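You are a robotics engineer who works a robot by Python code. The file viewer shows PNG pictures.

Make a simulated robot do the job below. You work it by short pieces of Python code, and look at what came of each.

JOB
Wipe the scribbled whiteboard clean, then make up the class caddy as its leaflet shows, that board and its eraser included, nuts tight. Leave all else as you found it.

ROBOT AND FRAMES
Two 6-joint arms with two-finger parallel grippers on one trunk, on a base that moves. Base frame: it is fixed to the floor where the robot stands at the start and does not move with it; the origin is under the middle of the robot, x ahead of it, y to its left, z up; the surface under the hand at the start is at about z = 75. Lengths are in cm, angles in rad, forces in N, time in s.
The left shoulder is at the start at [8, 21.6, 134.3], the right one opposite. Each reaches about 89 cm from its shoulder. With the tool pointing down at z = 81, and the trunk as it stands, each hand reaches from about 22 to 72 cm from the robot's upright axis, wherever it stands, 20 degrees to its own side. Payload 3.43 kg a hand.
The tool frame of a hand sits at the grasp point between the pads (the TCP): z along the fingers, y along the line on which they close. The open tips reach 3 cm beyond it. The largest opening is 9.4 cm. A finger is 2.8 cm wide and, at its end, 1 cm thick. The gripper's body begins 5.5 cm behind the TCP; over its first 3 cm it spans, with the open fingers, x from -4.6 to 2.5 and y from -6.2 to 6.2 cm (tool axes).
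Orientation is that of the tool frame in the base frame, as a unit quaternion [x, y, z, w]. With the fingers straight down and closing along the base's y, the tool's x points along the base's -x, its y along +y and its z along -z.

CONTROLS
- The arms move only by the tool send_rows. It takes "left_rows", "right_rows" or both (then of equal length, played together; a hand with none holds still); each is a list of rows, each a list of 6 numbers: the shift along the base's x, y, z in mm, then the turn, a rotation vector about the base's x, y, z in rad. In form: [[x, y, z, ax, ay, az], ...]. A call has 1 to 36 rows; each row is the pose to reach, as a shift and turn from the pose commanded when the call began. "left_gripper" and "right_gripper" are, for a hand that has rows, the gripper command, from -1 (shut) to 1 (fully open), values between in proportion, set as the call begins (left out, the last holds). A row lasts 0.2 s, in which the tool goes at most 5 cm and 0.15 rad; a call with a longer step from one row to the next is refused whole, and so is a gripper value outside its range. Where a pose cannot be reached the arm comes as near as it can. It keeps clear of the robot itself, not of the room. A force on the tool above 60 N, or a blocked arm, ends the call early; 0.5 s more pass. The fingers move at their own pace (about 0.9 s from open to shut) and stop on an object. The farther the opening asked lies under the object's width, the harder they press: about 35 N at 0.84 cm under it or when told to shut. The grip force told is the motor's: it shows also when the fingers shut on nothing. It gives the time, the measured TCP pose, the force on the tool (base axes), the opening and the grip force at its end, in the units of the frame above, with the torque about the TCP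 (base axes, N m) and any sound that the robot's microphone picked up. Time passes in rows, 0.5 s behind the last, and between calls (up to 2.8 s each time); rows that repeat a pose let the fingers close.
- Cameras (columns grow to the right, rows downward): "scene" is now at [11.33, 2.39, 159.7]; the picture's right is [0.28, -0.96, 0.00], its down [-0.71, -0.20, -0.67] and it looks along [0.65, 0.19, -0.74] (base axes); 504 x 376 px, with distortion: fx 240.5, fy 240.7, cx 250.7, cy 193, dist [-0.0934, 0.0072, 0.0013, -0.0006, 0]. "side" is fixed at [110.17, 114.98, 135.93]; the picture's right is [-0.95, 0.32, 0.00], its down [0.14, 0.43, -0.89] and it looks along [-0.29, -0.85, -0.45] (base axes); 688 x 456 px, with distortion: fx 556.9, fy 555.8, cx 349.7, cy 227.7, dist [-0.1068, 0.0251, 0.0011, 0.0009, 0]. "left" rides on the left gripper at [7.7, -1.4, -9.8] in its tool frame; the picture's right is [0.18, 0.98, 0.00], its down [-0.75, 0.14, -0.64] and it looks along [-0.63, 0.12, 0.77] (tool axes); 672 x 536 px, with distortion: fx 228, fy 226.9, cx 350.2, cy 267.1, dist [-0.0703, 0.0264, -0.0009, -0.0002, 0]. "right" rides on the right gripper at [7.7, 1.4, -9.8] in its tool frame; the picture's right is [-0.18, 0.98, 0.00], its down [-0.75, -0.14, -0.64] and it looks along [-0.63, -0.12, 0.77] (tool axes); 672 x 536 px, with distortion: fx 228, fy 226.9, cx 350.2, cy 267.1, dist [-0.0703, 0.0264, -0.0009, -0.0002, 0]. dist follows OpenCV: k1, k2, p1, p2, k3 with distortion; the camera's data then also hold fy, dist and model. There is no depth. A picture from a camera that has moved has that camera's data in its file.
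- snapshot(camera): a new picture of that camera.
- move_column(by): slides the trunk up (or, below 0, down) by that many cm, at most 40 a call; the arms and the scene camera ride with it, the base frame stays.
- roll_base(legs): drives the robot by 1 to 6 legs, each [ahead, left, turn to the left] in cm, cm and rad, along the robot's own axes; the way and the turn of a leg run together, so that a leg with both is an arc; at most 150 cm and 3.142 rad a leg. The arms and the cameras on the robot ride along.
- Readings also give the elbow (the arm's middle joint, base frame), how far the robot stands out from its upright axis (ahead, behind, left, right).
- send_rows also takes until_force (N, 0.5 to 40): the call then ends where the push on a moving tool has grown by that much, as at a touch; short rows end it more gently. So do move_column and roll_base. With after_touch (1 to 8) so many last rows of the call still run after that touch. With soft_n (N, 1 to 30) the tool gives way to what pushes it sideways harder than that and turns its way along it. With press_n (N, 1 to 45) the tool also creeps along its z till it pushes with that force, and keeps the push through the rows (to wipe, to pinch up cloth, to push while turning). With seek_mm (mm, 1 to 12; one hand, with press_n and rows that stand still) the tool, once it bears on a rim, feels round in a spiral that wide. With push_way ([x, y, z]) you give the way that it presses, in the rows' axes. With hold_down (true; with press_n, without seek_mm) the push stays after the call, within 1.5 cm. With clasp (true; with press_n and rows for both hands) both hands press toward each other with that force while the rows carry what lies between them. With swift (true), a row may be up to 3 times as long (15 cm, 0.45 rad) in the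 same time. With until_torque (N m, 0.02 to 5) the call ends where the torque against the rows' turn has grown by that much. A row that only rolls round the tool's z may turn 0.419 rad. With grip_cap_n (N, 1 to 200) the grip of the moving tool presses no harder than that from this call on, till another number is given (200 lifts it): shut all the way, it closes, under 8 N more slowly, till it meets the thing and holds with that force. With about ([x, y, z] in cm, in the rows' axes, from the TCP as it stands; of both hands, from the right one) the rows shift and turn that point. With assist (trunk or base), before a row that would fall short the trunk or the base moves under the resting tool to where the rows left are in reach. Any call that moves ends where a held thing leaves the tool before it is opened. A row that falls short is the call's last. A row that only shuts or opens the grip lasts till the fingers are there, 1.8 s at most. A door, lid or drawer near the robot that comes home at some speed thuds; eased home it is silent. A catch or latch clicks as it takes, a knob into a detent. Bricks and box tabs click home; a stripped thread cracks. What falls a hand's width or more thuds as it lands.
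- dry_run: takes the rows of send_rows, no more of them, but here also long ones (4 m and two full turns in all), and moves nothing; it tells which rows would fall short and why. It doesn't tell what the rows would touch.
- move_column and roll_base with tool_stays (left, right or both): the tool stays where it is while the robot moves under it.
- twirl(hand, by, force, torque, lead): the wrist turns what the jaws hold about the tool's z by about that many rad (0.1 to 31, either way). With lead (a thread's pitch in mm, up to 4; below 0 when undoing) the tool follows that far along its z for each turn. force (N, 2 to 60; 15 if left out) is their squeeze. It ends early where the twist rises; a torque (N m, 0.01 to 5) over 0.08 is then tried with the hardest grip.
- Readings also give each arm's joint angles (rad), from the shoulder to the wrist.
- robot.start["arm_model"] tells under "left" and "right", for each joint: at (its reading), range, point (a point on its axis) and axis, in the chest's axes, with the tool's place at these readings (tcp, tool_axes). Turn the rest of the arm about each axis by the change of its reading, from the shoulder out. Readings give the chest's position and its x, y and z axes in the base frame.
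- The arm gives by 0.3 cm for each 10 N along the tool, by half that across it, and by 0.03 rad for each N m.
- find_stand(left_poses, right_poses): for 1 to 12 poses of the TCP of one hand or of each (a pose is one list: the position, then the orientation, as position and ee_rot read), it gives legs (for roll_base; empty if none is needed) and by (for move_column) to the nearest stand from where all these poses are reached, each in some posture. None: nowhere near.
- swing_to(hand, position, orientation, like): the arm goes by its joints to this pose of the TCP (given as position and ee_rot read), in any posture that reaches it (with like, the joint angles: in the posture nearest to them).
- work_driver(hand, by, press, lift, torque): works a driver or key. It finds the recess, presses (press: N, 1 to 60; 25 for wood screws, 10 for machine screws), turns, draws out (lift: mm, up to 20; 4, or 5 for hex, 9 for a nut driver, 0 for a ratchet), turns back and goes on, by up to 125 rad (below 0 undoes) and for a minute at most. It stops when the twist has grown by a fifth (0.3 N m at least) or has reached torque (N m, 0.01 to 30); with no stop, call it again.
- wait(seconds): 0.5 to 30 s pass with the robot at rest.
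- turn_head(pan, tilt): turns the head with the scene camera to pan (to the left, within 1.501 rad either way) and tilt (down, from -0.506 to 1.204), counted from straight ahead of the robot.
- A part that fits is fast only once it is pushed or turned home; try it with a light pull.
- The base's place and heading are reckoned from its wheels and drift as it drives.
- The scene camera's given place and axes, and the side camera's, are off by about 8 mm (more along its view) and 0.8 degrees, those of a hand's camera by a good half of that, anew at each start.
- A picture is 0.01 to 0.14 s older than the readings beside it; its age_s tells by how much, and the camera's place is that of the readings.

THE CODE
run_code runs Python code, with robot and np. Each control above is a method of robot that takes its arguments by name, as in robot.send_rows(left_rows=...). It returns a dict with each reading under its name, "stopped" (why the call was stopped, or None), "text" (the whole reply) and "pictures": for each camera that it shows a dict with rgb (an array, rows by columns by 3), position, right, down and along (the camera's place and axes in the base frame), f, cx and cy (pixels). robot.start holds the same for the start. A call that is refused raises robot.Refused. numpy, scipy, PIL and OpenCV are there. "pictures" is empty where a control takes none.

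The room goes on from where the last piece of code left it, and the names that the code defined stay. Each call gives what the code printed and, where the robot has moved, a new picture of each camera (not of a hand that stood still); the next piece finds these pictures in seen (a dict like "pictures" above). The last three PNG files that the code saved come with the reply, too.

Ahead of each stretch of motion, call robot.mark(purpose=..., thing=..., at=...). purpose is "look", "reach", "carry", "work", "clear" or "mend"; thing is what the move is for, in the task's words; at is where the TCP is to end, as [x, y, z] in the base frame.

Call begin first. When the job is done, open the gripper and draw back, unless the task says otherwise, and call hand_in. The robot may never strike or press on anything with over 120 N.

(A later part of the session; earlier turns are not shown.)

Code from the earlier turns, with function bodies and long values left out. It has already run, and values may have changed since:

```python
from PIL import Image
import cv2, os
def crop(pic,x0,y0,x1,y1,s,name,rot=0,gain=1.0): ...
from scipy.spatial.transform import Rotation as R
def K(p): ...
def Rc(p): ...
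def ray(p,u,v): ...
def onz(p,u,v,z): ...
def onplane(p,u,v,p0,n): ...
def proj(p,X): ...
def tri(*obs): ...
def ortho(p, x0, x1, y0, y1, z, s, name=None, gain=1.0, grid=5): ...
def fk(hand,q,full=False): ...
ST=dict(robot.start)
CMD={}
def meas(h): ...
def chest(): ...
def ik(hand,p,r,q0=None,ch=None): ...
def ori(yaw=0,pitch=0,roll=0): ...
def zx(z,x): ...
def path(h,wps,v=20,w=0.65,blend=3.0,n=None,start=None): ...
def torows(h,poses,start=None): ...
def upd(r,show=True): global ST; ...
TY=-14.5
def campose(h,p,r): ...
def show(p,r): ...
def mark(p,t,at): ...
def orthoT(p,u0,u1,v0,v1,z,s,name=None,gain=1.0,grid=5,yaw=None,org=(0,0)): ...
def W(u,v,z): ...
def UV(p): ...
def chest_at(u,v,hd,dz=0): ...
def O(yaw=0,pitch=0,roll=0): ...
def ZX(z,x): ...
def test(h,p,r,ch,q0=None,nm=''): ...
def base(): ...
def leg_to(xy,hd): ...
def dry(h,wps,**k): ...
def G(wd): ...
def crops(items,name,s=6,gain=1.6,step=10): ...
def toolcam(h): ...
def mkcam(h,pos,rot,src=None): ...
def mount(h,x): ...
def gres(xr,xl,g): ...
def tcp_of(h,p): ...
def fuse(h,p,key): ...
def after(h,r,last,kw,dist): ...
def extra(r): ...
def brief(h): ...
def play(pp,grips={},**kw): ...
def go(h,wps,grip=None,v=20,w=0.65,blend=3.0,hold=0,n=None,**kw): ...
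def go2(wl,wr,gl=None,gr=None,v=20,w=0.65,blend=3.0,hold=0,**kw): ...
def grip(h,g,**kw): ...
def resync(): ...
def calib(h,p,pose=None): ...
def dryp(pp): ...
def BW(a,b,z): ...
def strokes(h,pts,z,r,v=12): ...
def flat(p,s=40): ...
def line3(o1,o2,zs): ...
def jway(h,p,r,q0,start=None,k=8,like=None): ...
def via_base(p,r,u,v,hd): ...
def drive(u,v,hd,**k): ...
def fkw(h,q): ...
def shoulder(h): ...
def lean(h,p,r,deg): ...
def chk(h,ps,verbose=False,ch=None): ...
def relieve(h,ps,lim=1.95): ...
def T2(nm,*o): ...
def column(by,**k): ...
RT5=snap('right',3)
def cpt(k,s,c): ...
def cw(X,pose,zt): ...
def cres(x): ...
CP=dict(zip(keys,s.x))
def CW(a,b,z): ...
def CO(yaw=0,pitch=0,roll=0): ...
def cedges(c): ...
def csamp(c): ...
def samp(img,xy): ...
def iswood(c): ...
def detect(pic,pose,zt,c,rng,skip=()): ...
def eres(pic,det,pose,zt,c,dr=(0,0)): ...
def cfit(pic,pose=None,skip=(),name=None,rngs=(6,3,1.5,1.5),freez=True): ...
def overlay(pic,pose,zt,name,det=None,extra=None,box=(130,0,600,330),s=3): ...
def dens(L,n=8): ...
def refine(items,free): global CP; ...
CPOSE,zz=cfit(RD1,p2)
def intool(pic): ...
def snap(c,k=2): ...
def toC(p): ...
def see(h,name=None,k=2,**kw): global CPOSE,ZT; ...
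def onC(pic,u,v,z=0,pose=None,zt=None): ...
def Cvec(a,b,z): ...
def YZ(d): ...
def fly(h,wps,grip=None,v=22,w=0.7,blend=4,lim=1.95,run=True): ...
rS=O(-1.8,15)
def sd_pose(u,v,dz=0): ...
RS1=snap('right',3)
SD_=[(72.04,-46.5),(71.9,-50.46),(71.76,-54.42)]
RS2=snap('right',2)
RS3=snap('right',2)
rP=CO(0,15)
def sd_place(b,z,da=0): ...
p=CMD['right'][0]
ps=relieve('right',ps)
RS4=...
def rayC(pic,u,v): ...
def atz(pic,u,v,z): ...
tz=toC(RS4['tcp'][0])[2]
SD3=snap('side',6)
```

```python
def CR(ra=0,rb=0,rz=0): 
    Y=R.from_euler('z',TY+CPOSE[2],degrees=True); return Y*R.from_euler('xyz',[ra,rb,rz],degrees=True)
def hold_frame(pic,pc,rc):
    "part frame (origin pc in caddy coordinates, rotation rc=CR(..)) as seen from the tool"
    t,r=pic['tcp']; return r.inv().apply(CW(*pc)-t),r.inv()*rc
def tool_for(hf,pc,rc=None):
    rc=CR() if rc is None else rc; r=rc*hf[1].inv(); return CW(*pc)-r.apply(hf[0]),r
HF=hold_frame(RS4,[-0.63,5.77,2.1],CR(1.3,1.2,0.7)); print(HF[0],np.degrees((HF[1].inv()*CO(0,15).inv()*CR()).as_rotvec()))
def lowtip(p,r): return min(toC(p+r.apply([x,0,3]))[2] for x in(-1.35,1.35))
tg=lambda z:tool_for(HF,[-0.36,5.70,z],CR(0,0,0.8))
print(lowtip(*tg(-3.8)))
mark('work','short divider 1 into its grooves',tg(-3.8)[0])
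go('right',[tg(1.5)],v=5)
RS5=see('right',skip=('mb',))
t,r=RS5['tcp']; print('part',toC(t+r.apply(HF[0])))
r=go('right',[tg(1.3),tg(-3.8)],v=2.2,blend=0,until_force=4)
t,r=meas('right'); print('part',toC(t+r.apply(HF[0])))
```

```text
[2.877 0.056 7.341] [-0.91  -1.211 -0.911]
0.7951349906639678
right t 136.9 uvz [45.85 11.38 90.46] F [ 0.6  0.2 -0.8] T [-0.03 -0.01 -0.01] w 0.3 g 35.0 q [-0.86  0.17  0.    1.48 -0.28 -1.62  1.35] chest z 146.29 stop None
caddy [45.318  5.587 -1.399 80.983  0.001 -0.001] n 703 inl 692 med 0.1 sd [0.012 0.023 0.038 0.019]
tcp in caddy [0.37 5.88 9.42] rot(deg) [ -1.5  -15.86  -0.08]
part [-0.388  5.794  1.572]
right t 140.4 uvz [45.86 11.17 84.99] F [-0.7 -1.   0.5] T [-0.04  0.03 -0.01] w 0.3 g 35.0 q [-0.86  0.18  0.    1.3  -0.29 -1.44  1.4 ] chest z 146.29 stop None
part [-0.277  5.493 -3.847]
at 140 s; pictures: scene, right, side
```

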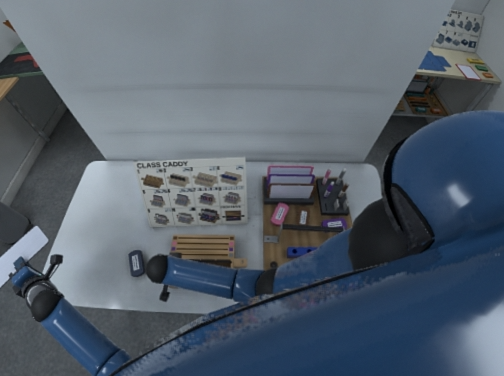

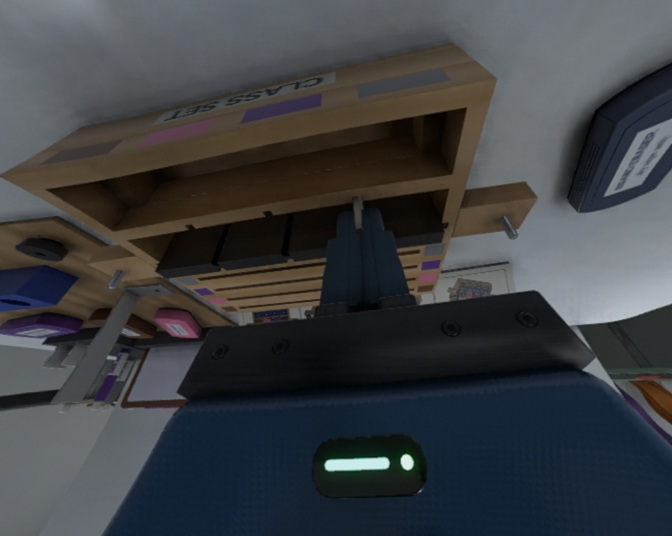

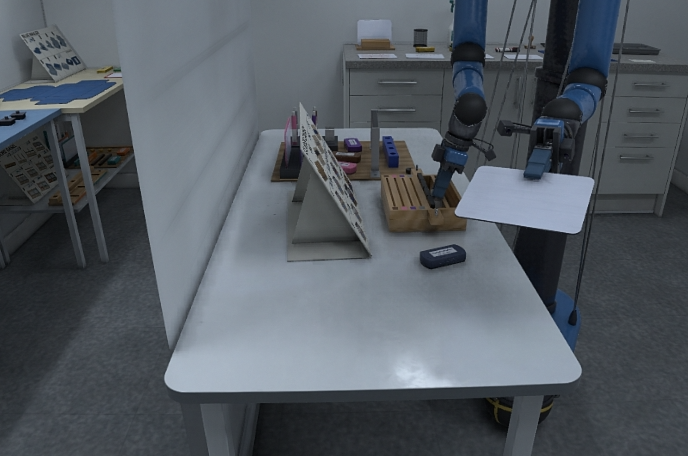

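```python
p,r=CMD['right']
go('right',[(p+[0,0,-0.5],r)],v=2.2,until_force=4)
mark('clear','short divider 1',p+[0,0,6])
grip('right',G(1.8))
RS6=snap('right',2)
mark('reach','short divider 2',sd_pose(*SD_[1]))
fly('right',[(CMD['right'][0]+[0,0,6],CMD['right'][1]),(W(57,-15,97),rS),(W(69.5,-47,96),rS),(sd_pose(*SD_[1],4.5),rS)])
RS1=snap('right',2)
def ovl(pic,Ls,name,box,s=5,gain=1.6):
    x0,y0,x1,y1=box; a=np.clip(255*(pic['rgb'][y0:y1,x0:x1]*gain/255)**.8,0,255).astype(np.uint8); a=cv2.resize(a,None,fx=s,fy=s,interpolation=cv2.INTER_CUBIC)
    for L in Ls:
        q=proj(pic,dens(L)); cv2.polylines(a,[np.clip((q-[x0,y0]+.5)*s,-9999,9999).astype(np.int32)],False,(255,0,0),1)
    if name: Image.fromarray(a).save(name)
    return a
def rect(u,v,z,du,dv,yaw): return [W(u,v,z)+R.from_euler('z',TY+yaw,degrees=True).apply([a*du,b*dv,0]) for a,b in((-1,-1),(1,-1),(1,1),(-1,1),(-1,-1))]
a=ovl(RS1,[rect(*x,82.27,1.65,.175,-1.8) for x in SD_[1:]],None,(270,130,410,260),6)
b=ovl(RS6,[],None,(290,150,430,280),6)
Image.fromarray(np.hstack([a,b])).save('a.png')
```

```text
right t 141.1 uvz [45.93 11.28 84.74] F [-0.9 -0.   2.2] T [ 0.02 -0.03 -0.01] w 0.3 g 35.3 q [-0.86  0.18  0.    1.28 -0.29 -1.43  1.4 ] chest z 146.29 stop None
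right t 142.2 uvz [45.89 11.32 84.61] F [-0.9 -0.3  0.4] T [0.   0.   0.02] w 1.78 g 0.0 q [-0.86  0.18  0.    1.28 -0.29 -1.43  1.4 ] chest z 146.36 stop None
dry 20 every row is in reach
right t 146.7 uvz [ 71.12 -50.57  88.15] F [ 0.1 -0.3 -0.7] T [-0.02  0.    0.  ] w 1.78 g 0.0 q [ 1.04  0.16  0.    1.43  0.13 -1.36 -0.54] chest z 146.36 stop None
at 147 s; pictures: scene, right, side, a.png
```

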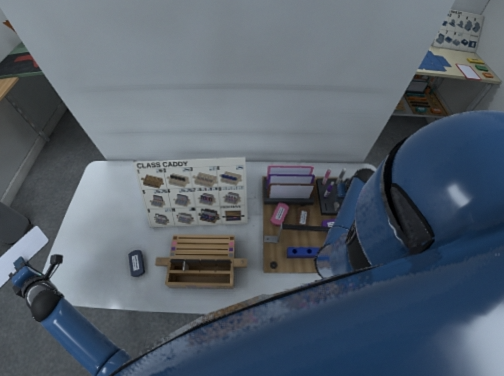

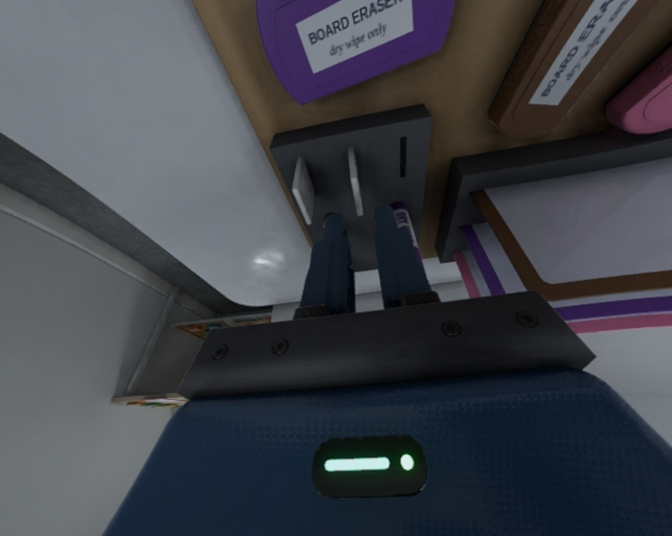

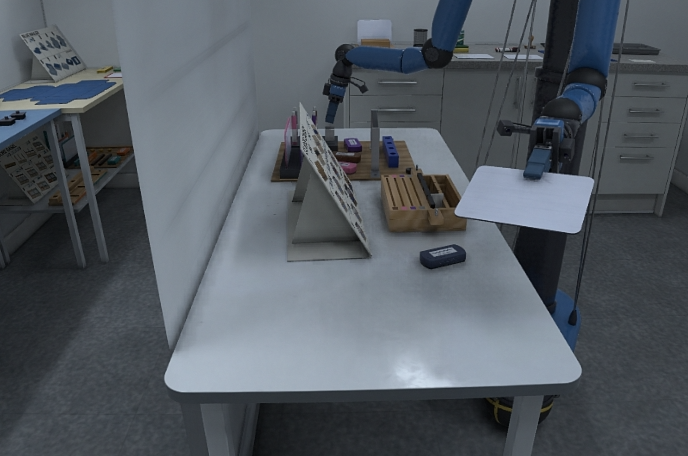

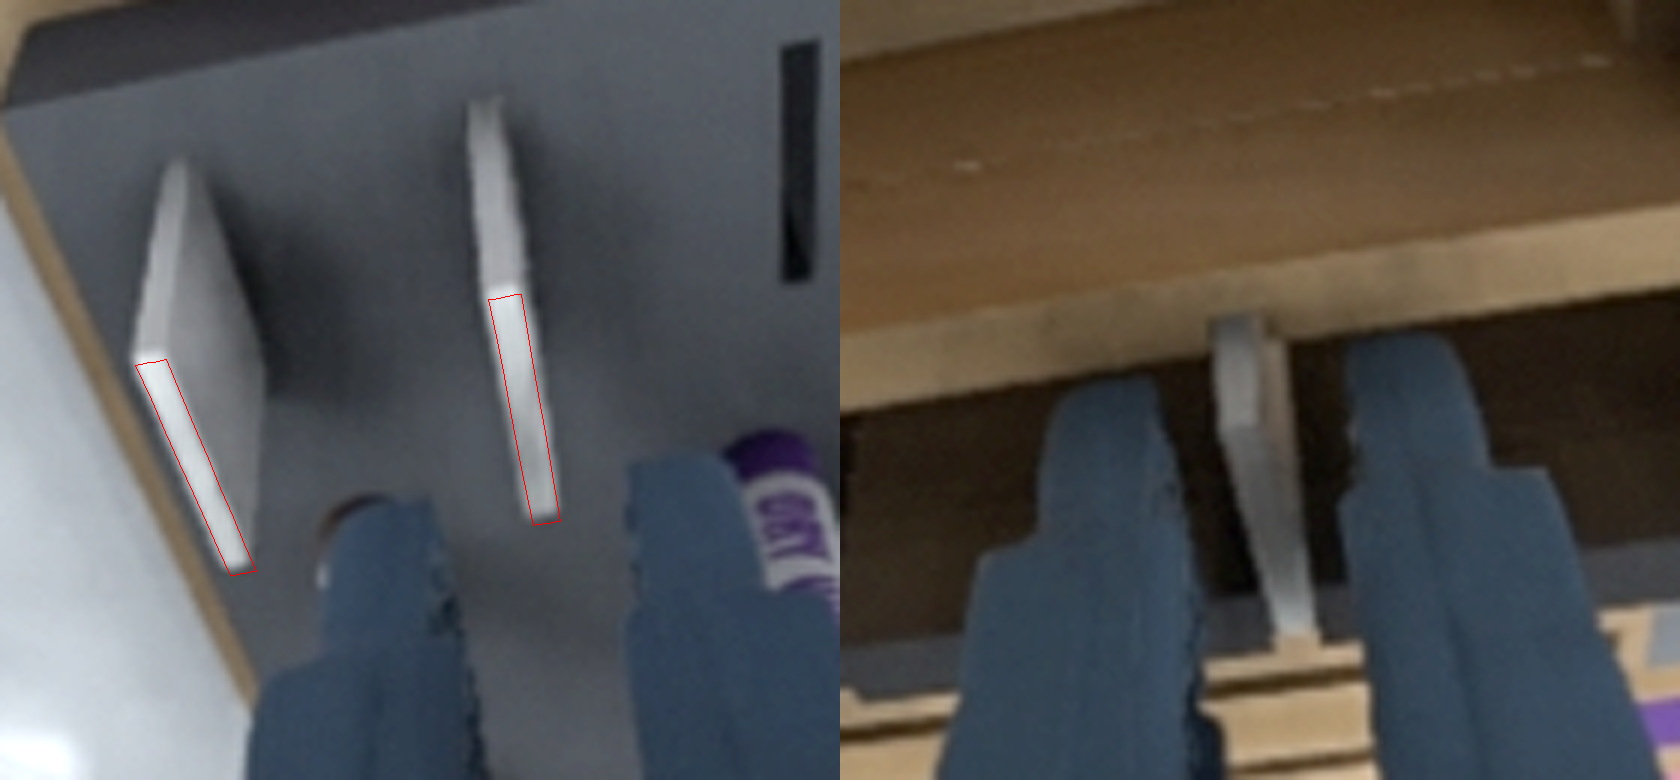

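```python
def sd_fetch(i,b):
    go('right',[(sd_pose(SD_[i][0]-0.06,SD_[i][1]),rS)],v=7)
    pre=snap('right',2)
    if np.linalg.norm(ST['right_wrist_force'])>3: raise RuntimeError('touch')
    grip('right',-1)
    if not 0.2<ST['right_gripper_width']<0.7: raise RuntimeError('grip')
    tgt=tool_for(HF,[-0.36,b,1.9],CR(0,0,0.8))
    mark('carry','short divider %d'%(i+1),tool_for(HF,[-0.36,b,-4.1])[0])
    p=CMD['right'][0]
    ps=path('right',[(p+[0,0,3.5],rS)],v=8)
    ps=ps[:-1]+path('right',[(W(70.5,SD_[i][1]+1.5,99.5),rS),(W(55,-18,99),tgt[1]),(tgt[0]+[0,0,3.5],tgt[1]),tgt],v=22,blend=3,start=ps[-2])
    ps=relieve('right',ps)
    if not dryp({'right':ps}): raise RuntimeError('reach')
    play({'right':ps})
    pic=see('right',skip=('mb',),k=3)
    crops([(pic,335,145,380,240),(RS4,335,145,380,240)],'a.png',10,1.8,5)
    crop(pic,150,20,520,280,4,'b.png',180,1.8)
    return pic
RS7=sd_fetch(1,0.0)
t,r=RS7['tcp']; print('part',toC(t+r.apply(HF[0])))
```

```text
right t 148.2 uvz [ 71.08 -50.53  83.58] F [ 0.6 -0.9 -0.3] T [-0.02 -0.01 -0.03] w 1.78 g 0.0 q [ 1.05  0.18  0.    1.26  0.14 -1.22 -0.56] chest z 146.36 stop None
right t 149.0 uvz [ 71.05 -50.53  83.69] F [0.3 0.2 1.2] T [ 0.01  0.   -0.04] w 0.29 g 35.0 q [ 1.05  0.18  0.    1.26  0.14 -1.21 -0.56] chest z 146.36 stop None
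dry 24 every row is in reach
right t 154.3 uvz [45.61  5.6  90.81] F [0.4 1.1 0.6] T [0.   0.03 0.03] w 0.29 g 35.1 q [-0.83  0.01  0.    1.69 -0.28 -1.65  1.32] chest z 146.22 stop None
caddy [45.346  5.62  -1.451 81.    -0.     0.   ] n 715 inl 712 med 0.09 sd [0.01  0.019 0.032 0.012]
tcp in caddy [0.29 0.03 9.76] rot(deg) [ -1.39 -16.06  -0.13]
part [-0.437 -0.038  1.912]
at 154 s; pictures: scene, right, side, a.png, b.png
```

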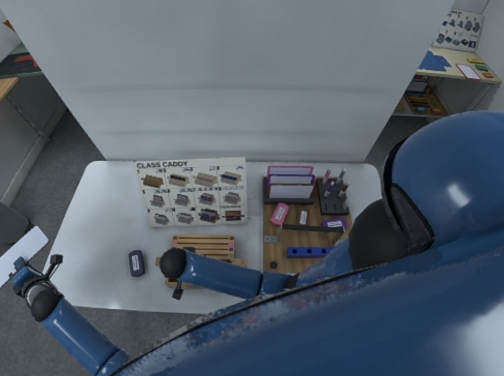

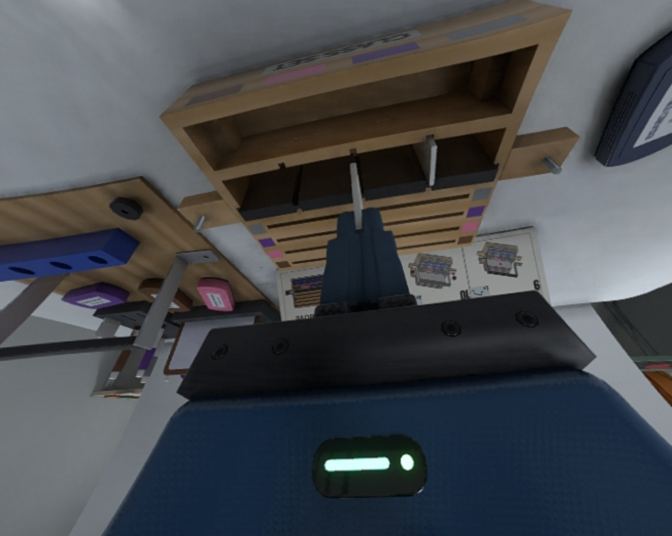

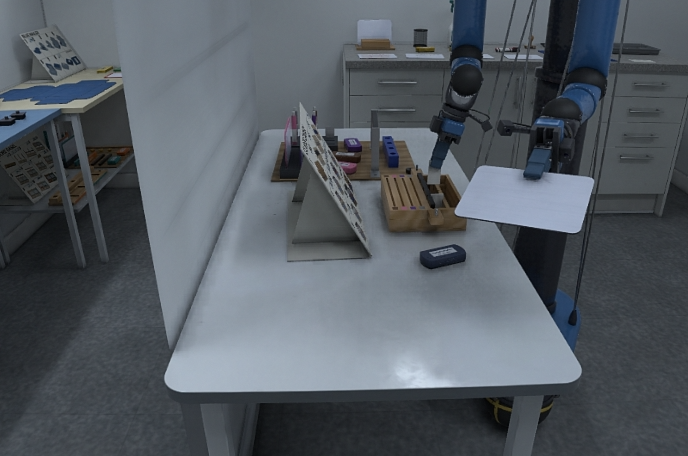

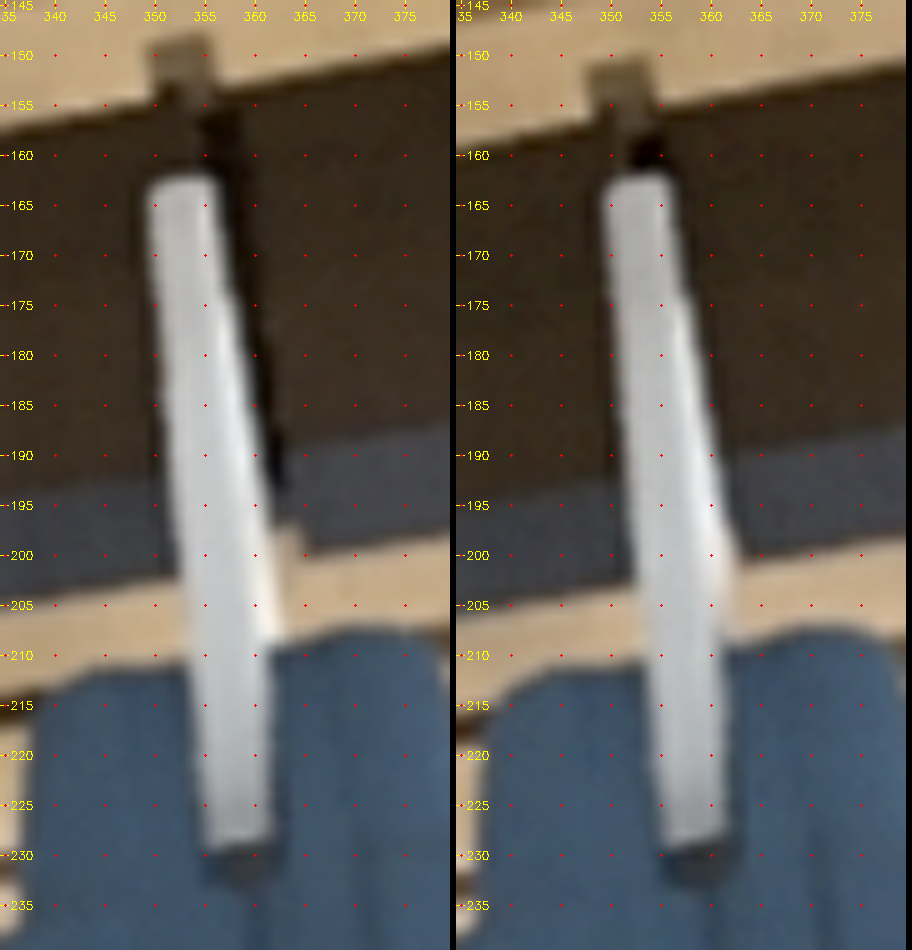

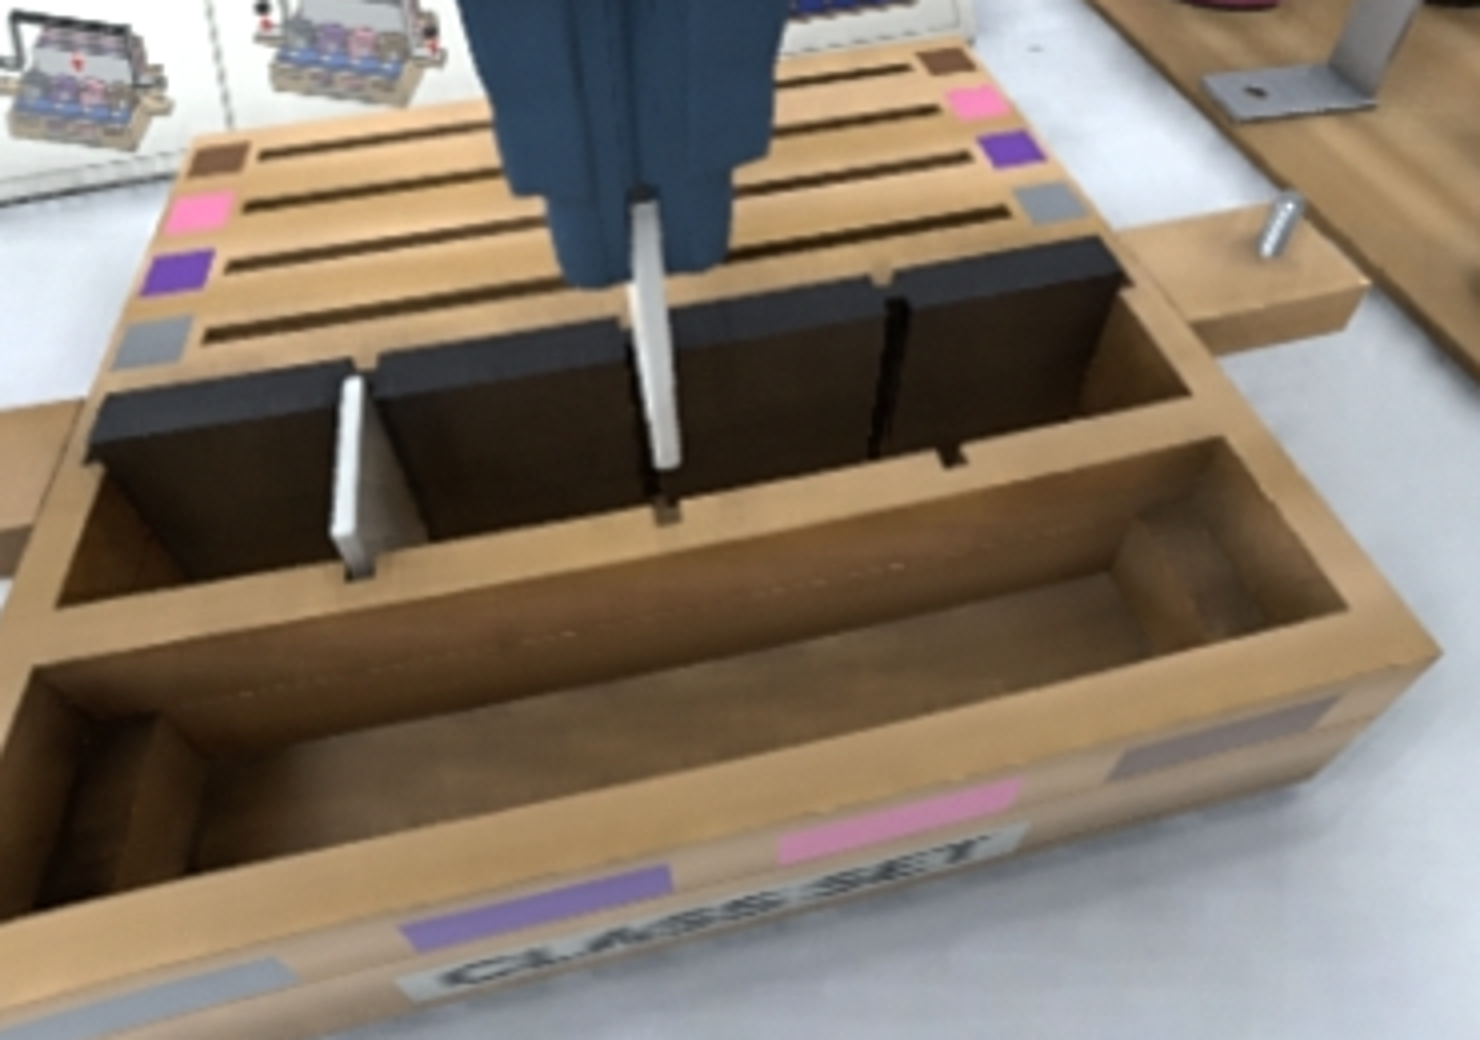

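```python
def ata(pic,u,v,a): o,d=rayC(pic,u,v); return o+d*(a-o[0])/d[0]
def atb(pic,u,v,b): o,d=rayC(pic,u,v); return o+d*(b-o[1])/d[1]
print('d1 top',ata(RS7,433.7,145.8,-0.35),atb(RS7,433.7,145.8,5.7),ata(RS7,431,185.3,2.95))
def sd_insert(i,b):
    tg=lambda z:tool_for(HF,[-0.36,b,z],CR(0,0,0.8))
    mark('work','short divider %d into its grooves'%(i+1),tg(-4.1)[0])
    r=go('right',[tg(1.4),tg(-4.1)],v=2.2,blend=0,until_force=4)
    t,rr=meas('right'); print('part',toC(t+rr.apply(HF[0]))); return r
r=sd_insert(1,0.01)
```

```text
d1 top [-0.35   5.627  1.446] [-0.217  5.7    1.217] [2.95  5.781 1.47 ]
right t 158.0 uvz [45.6   5.56 84.71] F [ 0.4 -0.7  1.9] T [-0.03  0.02  0.  ] w 0.29 g 34.8 q [-0.83  0.02  0.    1.48 -0.28 -1.46  1.36] chest z 146.22 stop None
part [-0.433 -0.125 -4.144]
at 158 s; pictures: scene, right, side
```

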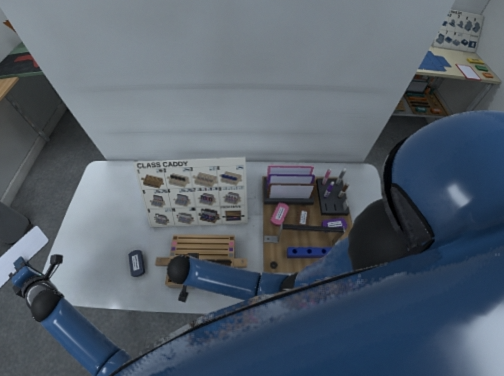

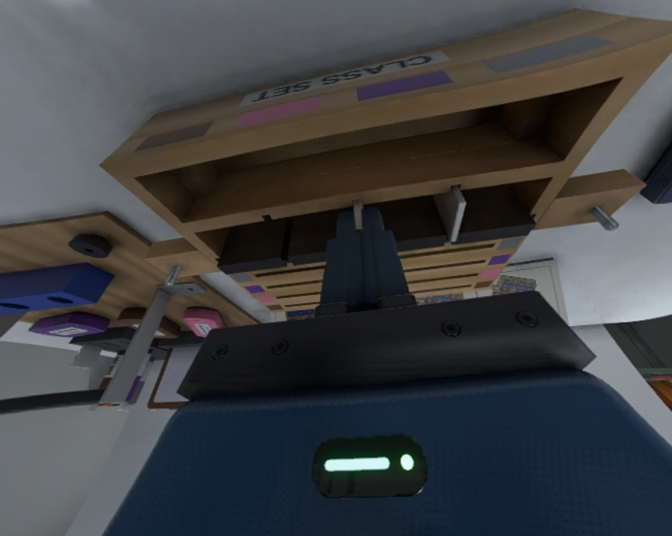

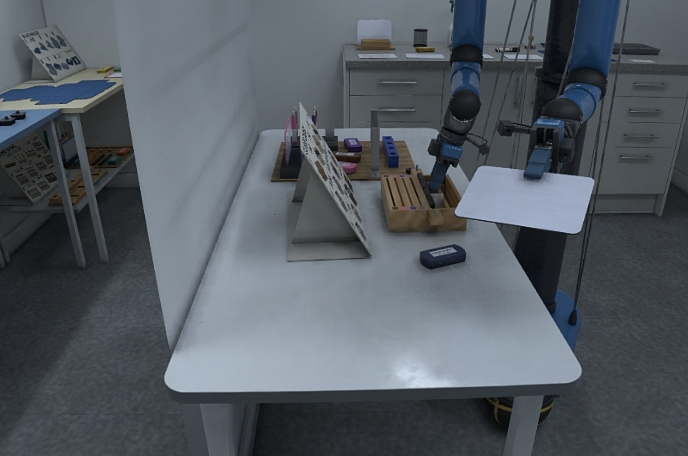

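```python
mark('clear','short divider 2',CMD['right'][0]+[0,0,6])
grip('right',G(1.8))
mark('reach','short divider 3',sd_pose(*SD_[2]))
fly('right',[(CMD['right'][0]+[0,0,6],CMD['right'][1]),(W(56,-18,97),rS),(W(69,-50.5,96),rS),(sd_pose(*SD_[2],4.5),rS)])
RS1=snap('right',2)
_=ovl(RS1,[rect(*x,82.27,1.65,.175,-1.8) for x in SD_[2:]],'a.png',(270,130,410,260),6)
```

```text
right t 158.7 uvz [45.59  5.54 84.72] F [-0.3 -1.6  0.8] T [0.01 0.   0.  ] w 1.77 g 0.1 q [-0.83  0.02  0.    1.48 -0.28 -1.46  1.36] chest z 146.22 stop None
dry 20 every row is in reach
right t 163.2 uvz [ 71.   -54.31  88.07] F [-0.2 -0.7  0.5] T [-0.03 -0.02 -0.03] w 1.8 g 0.1 q [ 1.12  0.22  0.    1.35  0.15 -1.35 -0.62] chest z 146.22 stop None
at 163 s; pictures: scene, right, side, a.png
```

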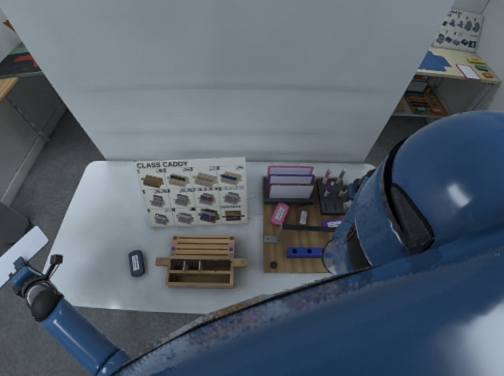

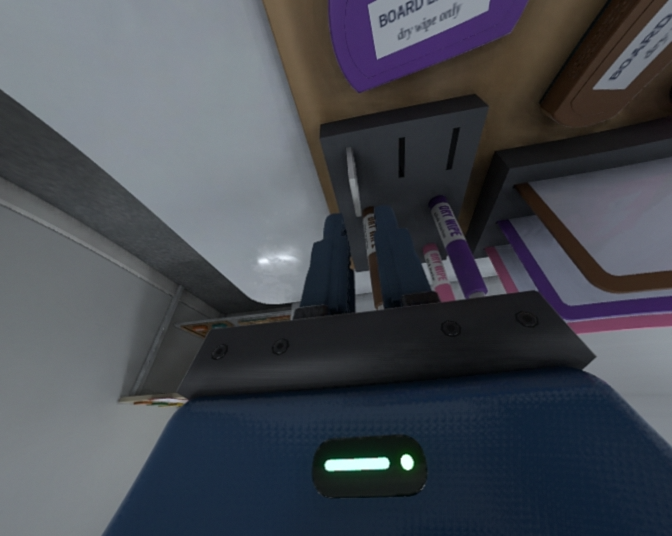

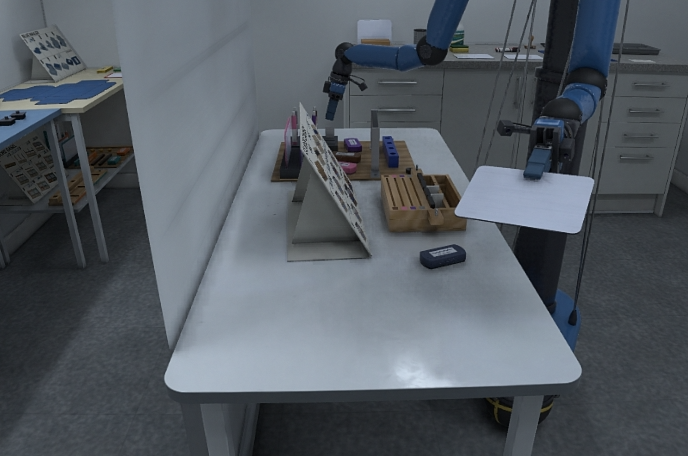

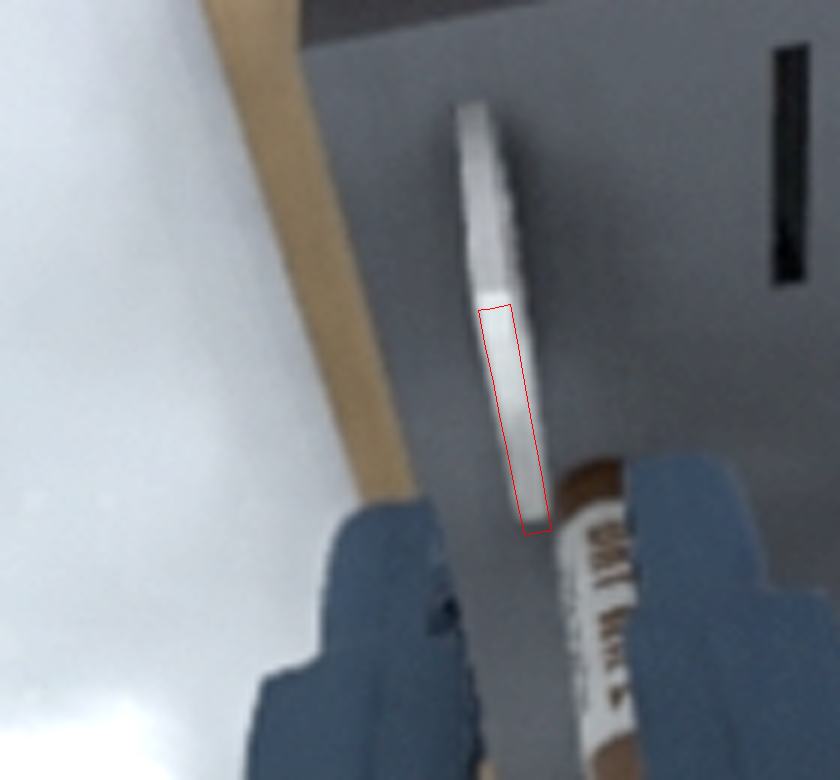

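```python
q=UV(onz(RS1,352.2,178.3,82.27)); print(q,UV(CMD['right'][0]))
SD_[2]=(q[0]+1.65+0.06,q[1]-0.05)
RS8=sd_fetch(2,-5.68)
t,r=RS8['tcp']; print('part',toC(t+r.apply(HF[0])))
```

```text
[ 69.936 -54.314  82.27 ] [ 70.961 -54.275  87.996]
right t 164.6 uvz [ 70.75 -54.31  83.73] F [-0.  -0.6 -0.1] T [0.02 0.01 0.  ] w 1.8 g 0.0 q [ 1.13  0.24  0.    1.18  0.16 -1.21 -0.64] chest z 146.22 stop None
right t 165.6 uvz [ 70.9  -54.44  83.64] F [ 0.3 -2.3  0.5] T [-0.08 -0.03 -0.04] w 0.27 g 35.2 q [ 1.13  0.24  0.    1.18  0.16 -1.2  -0.65] chest z 146.22 stop None
dry 24 every row is in reach
right t 170.7 uvz [45.68 -0.23 90.73] F [1.  0.2 0.7] T [ 0.01 -0.01 -0.02] w 0.27 g 35.1 q [-0.78 -0.14  0.    1.85 -0.28 -1.64  1.27] chest z 146.22 stop None
caddy [45.279  5.598 -1.409 80.938  0.     0.   ] n 692 inl 691 med 0.08 sd [0.01  0.02  0.032 0.015]
tcp in caddy [ 0.48 -5.67  9.76] rot(deg) [ -1.53 -16.29  -0.25]
part [-0.216 -5.755  1.906]
at 171 s; pictures: scene, right, side, a.png, b.png
```

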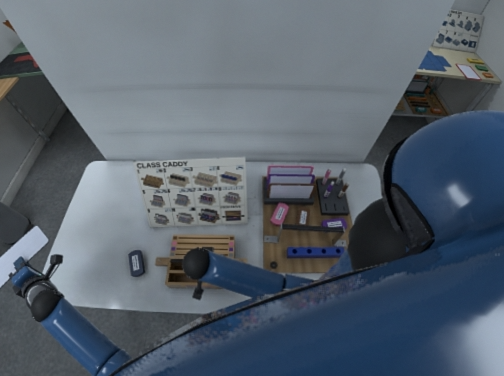

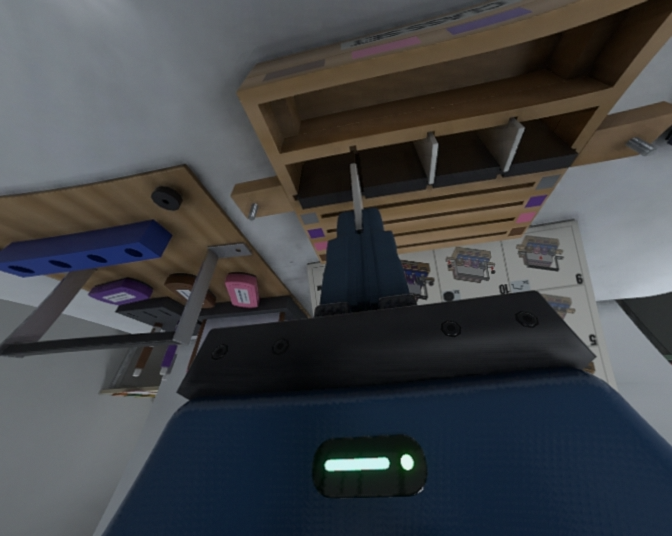

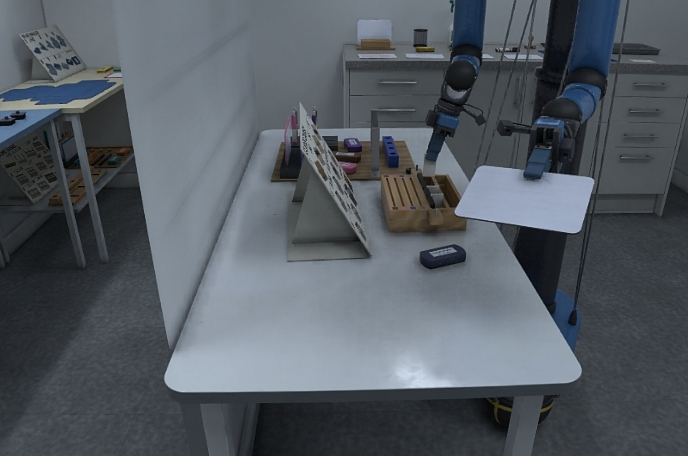

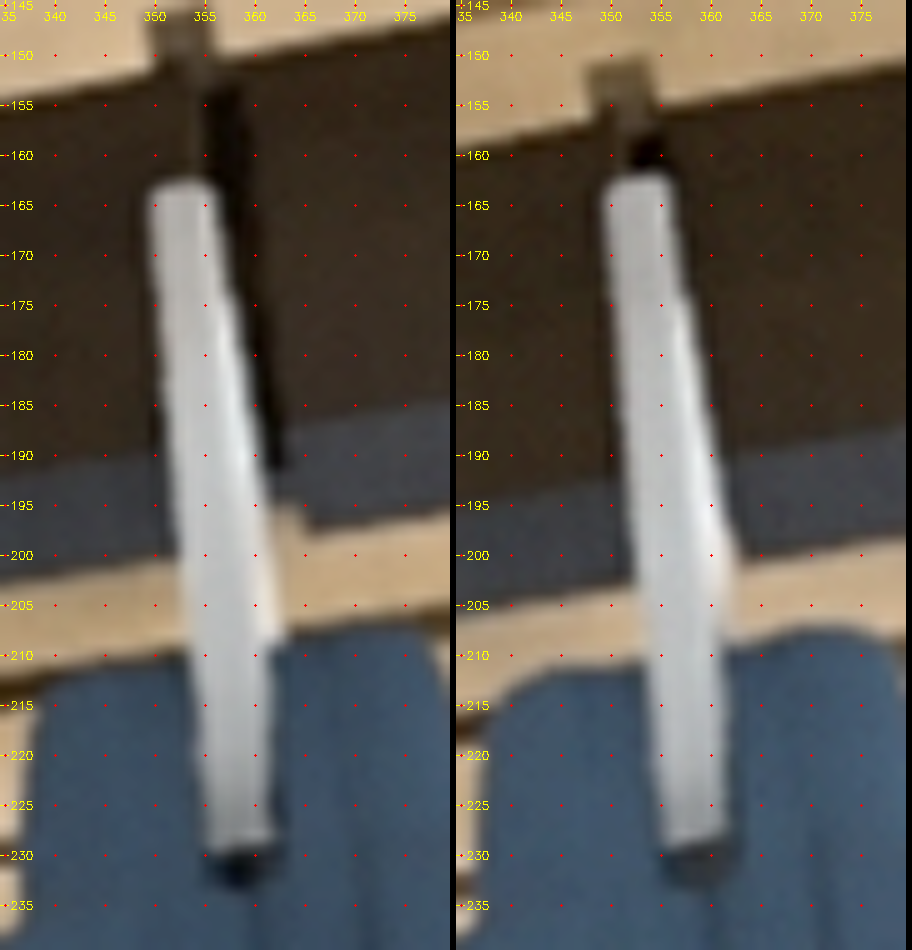

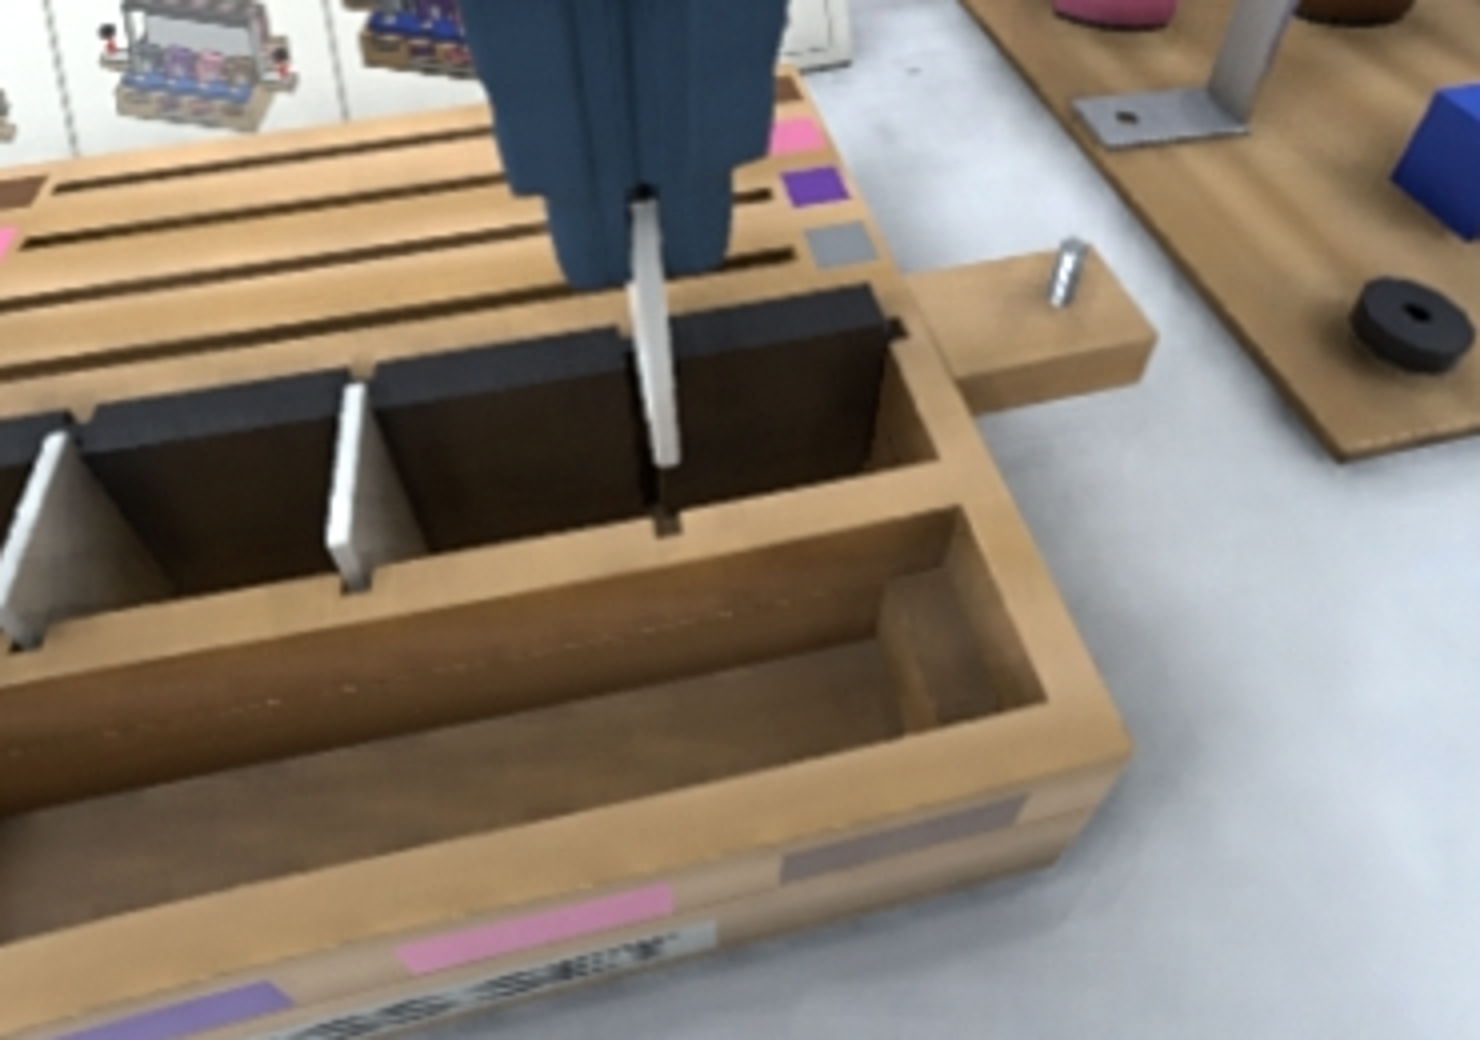

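```python
print('d2 top',ata(RS8,433.9,143.8,-0.35),ata(RS8,431,183.5,2.95))
HF=(HF[0]+HF[1].apply([0.02,0,0]),HF[1])
r=sd_insert(2,-5.67)
crops([(RS8,0,170,260,360)],'a.png',5,2.0,10)
for z in(-2.4,-2.7,-3.0): print('ledge',z,atz(RS8,299.5,132,z).round(2),atz(RS8,283.5,137.5,z).round(2))
```

```text
d2 top [-0.35  -0.144  1.59 ] [2.95  0.013 1.54 ]
right t 174.3 uvz [45.41 -0.01 84.74] F [-0.3 -1.8 -0.5] T [-0.05 -0.04  0.03] w 0.27 g 35.0 q [-0.79 -0.13  0.    1.65 -0.28 -1.46  1.32] chest z 146.22 stop None
part [-0.417 -5.685 -4.051]
ledge -2.4 [-1.12 -9.76 -2.4 ] [ -0.97 -11.18  -2.4 ]
ledge -2.7 [-0.99 -9.83 -2.7 ] [ -0.84 -11.28  -2.7 ]
ledge -3.0 [-0.87 -9.91 -3.  ] [ -0.72 -11.38  -3.  ]
at 174 s; pictures: scene, right, side, a.png
```

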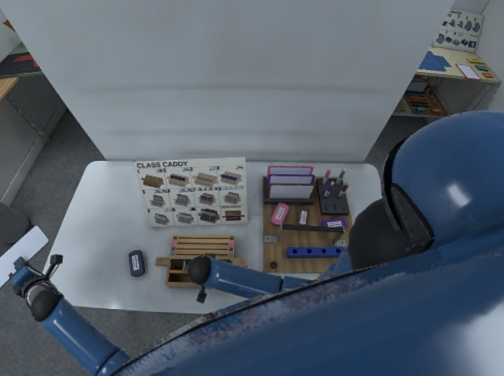

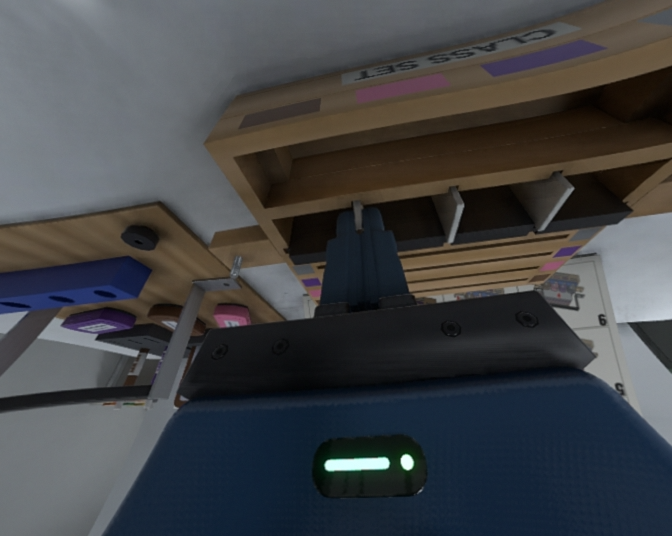

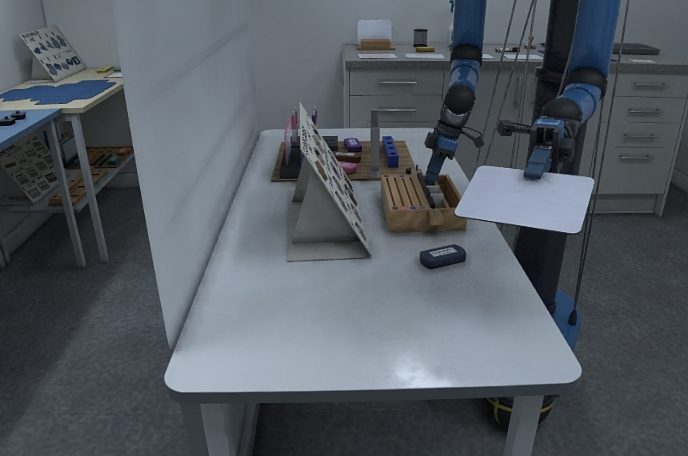

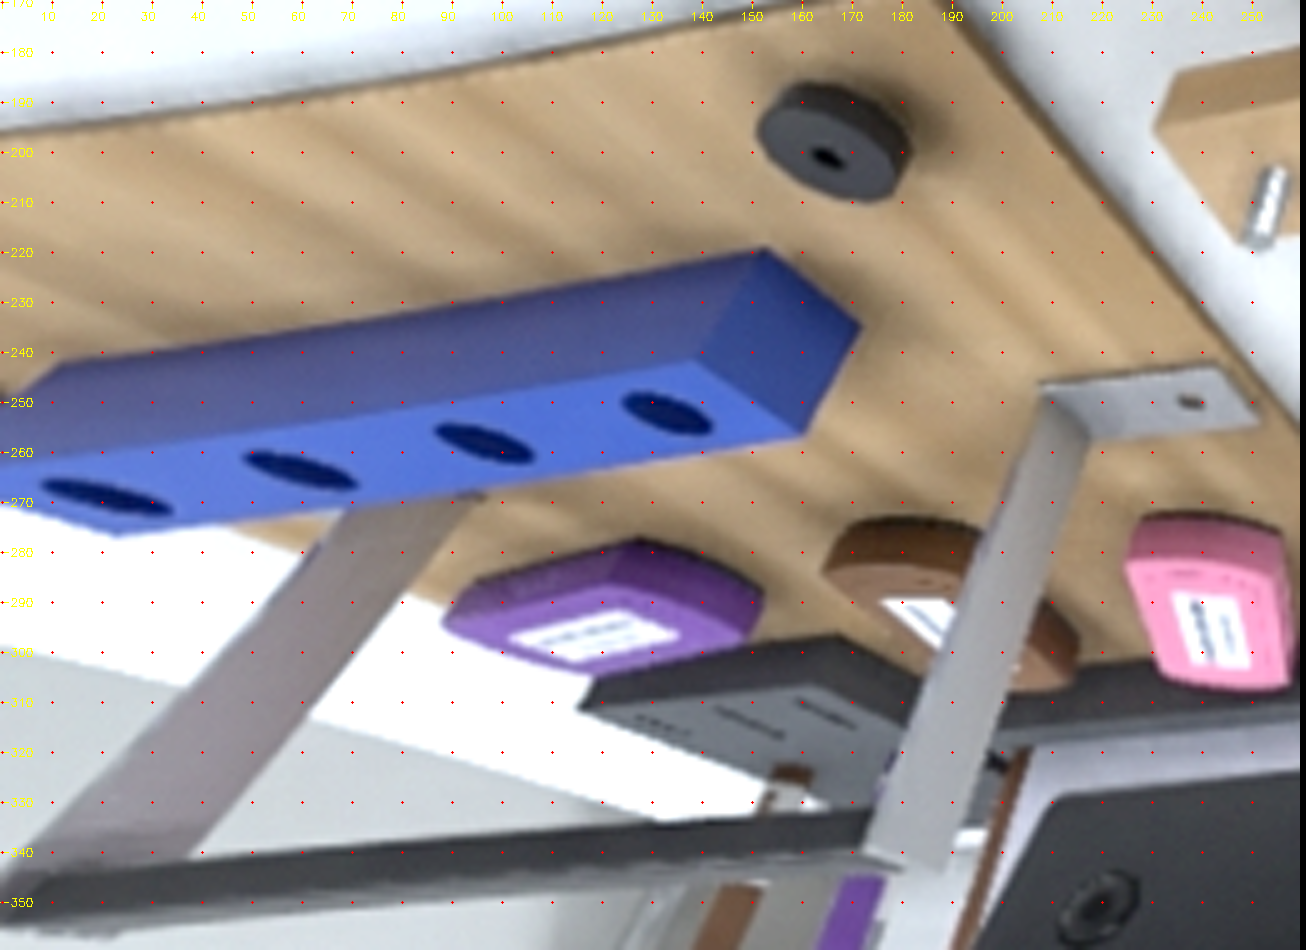

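```python
mark('clear','short divider 3',CMD['right'][0]+[0,0,6])
grip('right',G(1.8))
T2('h1',(RS8,133,252.2),(RT5,573.7,199.7));T2('h2',(RS8,96.5,258.2),(RT5,590.5,165));T2('h3',(RS8,59.7,263.6),(RT5,613.7,120.7))
T2('far top L',(RS8,160.5,256.5),(RT5,560,214.5));T2('near top L',(RS8,138.5,241.7),(RT5,576.5,211));T2('far bot L',(RS8,172,235),(RT5,543.3,205))
T2('nutL',(RS8,165,201),(RT5,568,227.3)); T2('holeL',(RS8,237.7,249.8),(RT5,509,243))
rK=O(89.1)
wr=[(CMD['right'][0]+[0,0,6],CMD['right'][1]),(W(48,-25,93),O(60)),(W(51.0,-38.8,90),rK)]
ps=relieve('right',path('right',wr+[(W(51.3,-38.8,81.5),rK)])); chk('right',ps); dryp({'right':ps})
```

```text
right t 175.0 uvz [45.42  0.01 84.69] F [ 0.1 -0.7  1. ] T [0.02 0.01 0.01] w 1.79 g 0.0 q [-0.79 -0.13  0.    1.65 -0.28 -1.46  1.32] chest z 146.22 stop None
h1 [ 52.15 -30.08  79.6 ] [0.11 0.11]
h2 [ 52.04 -35.8   79.61] [0.11 0.11]
h3 [ 51.91 -41.5   79.6 ] [0.11 0.11]
far top L [ 53.68 -27.56  79.63] [0.21 0.21]
near top L [ 50.66 -27.52  79.6 ] [0.15 0.15]
far bot L [ 53.78 -27.69  75.73] [0.19 0.19]
nutL [ 47.84 -21.98  77.12] [0.12 0.12]
holeL [ 58.83 -20.31  75.99] [0.07 0.07]
chk err 0.00 min [-0.78 -0.51  0.    1.69 -0.28 -1.7  -2.02] max [ 0.96 -0.14  0.    2.21  0.   -1.41  1.31]
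dry 18 right hand would fall short: row 12, 13, 14, 15, 16, 17, 18 (row 12: the arm would meet the robot's body; short by 3.3 cm and 0.122 rad; no clear posture reaches the last pose from here; it does with the base 7.1 cm ahead and 7.1 to the left; it does with the tool turned by [0.07, 0.244, 0.0] rad about the base axes; with assist the robot looks for a place from which the rows are in reach)
at 175 s; pictures: scene, right, side
```

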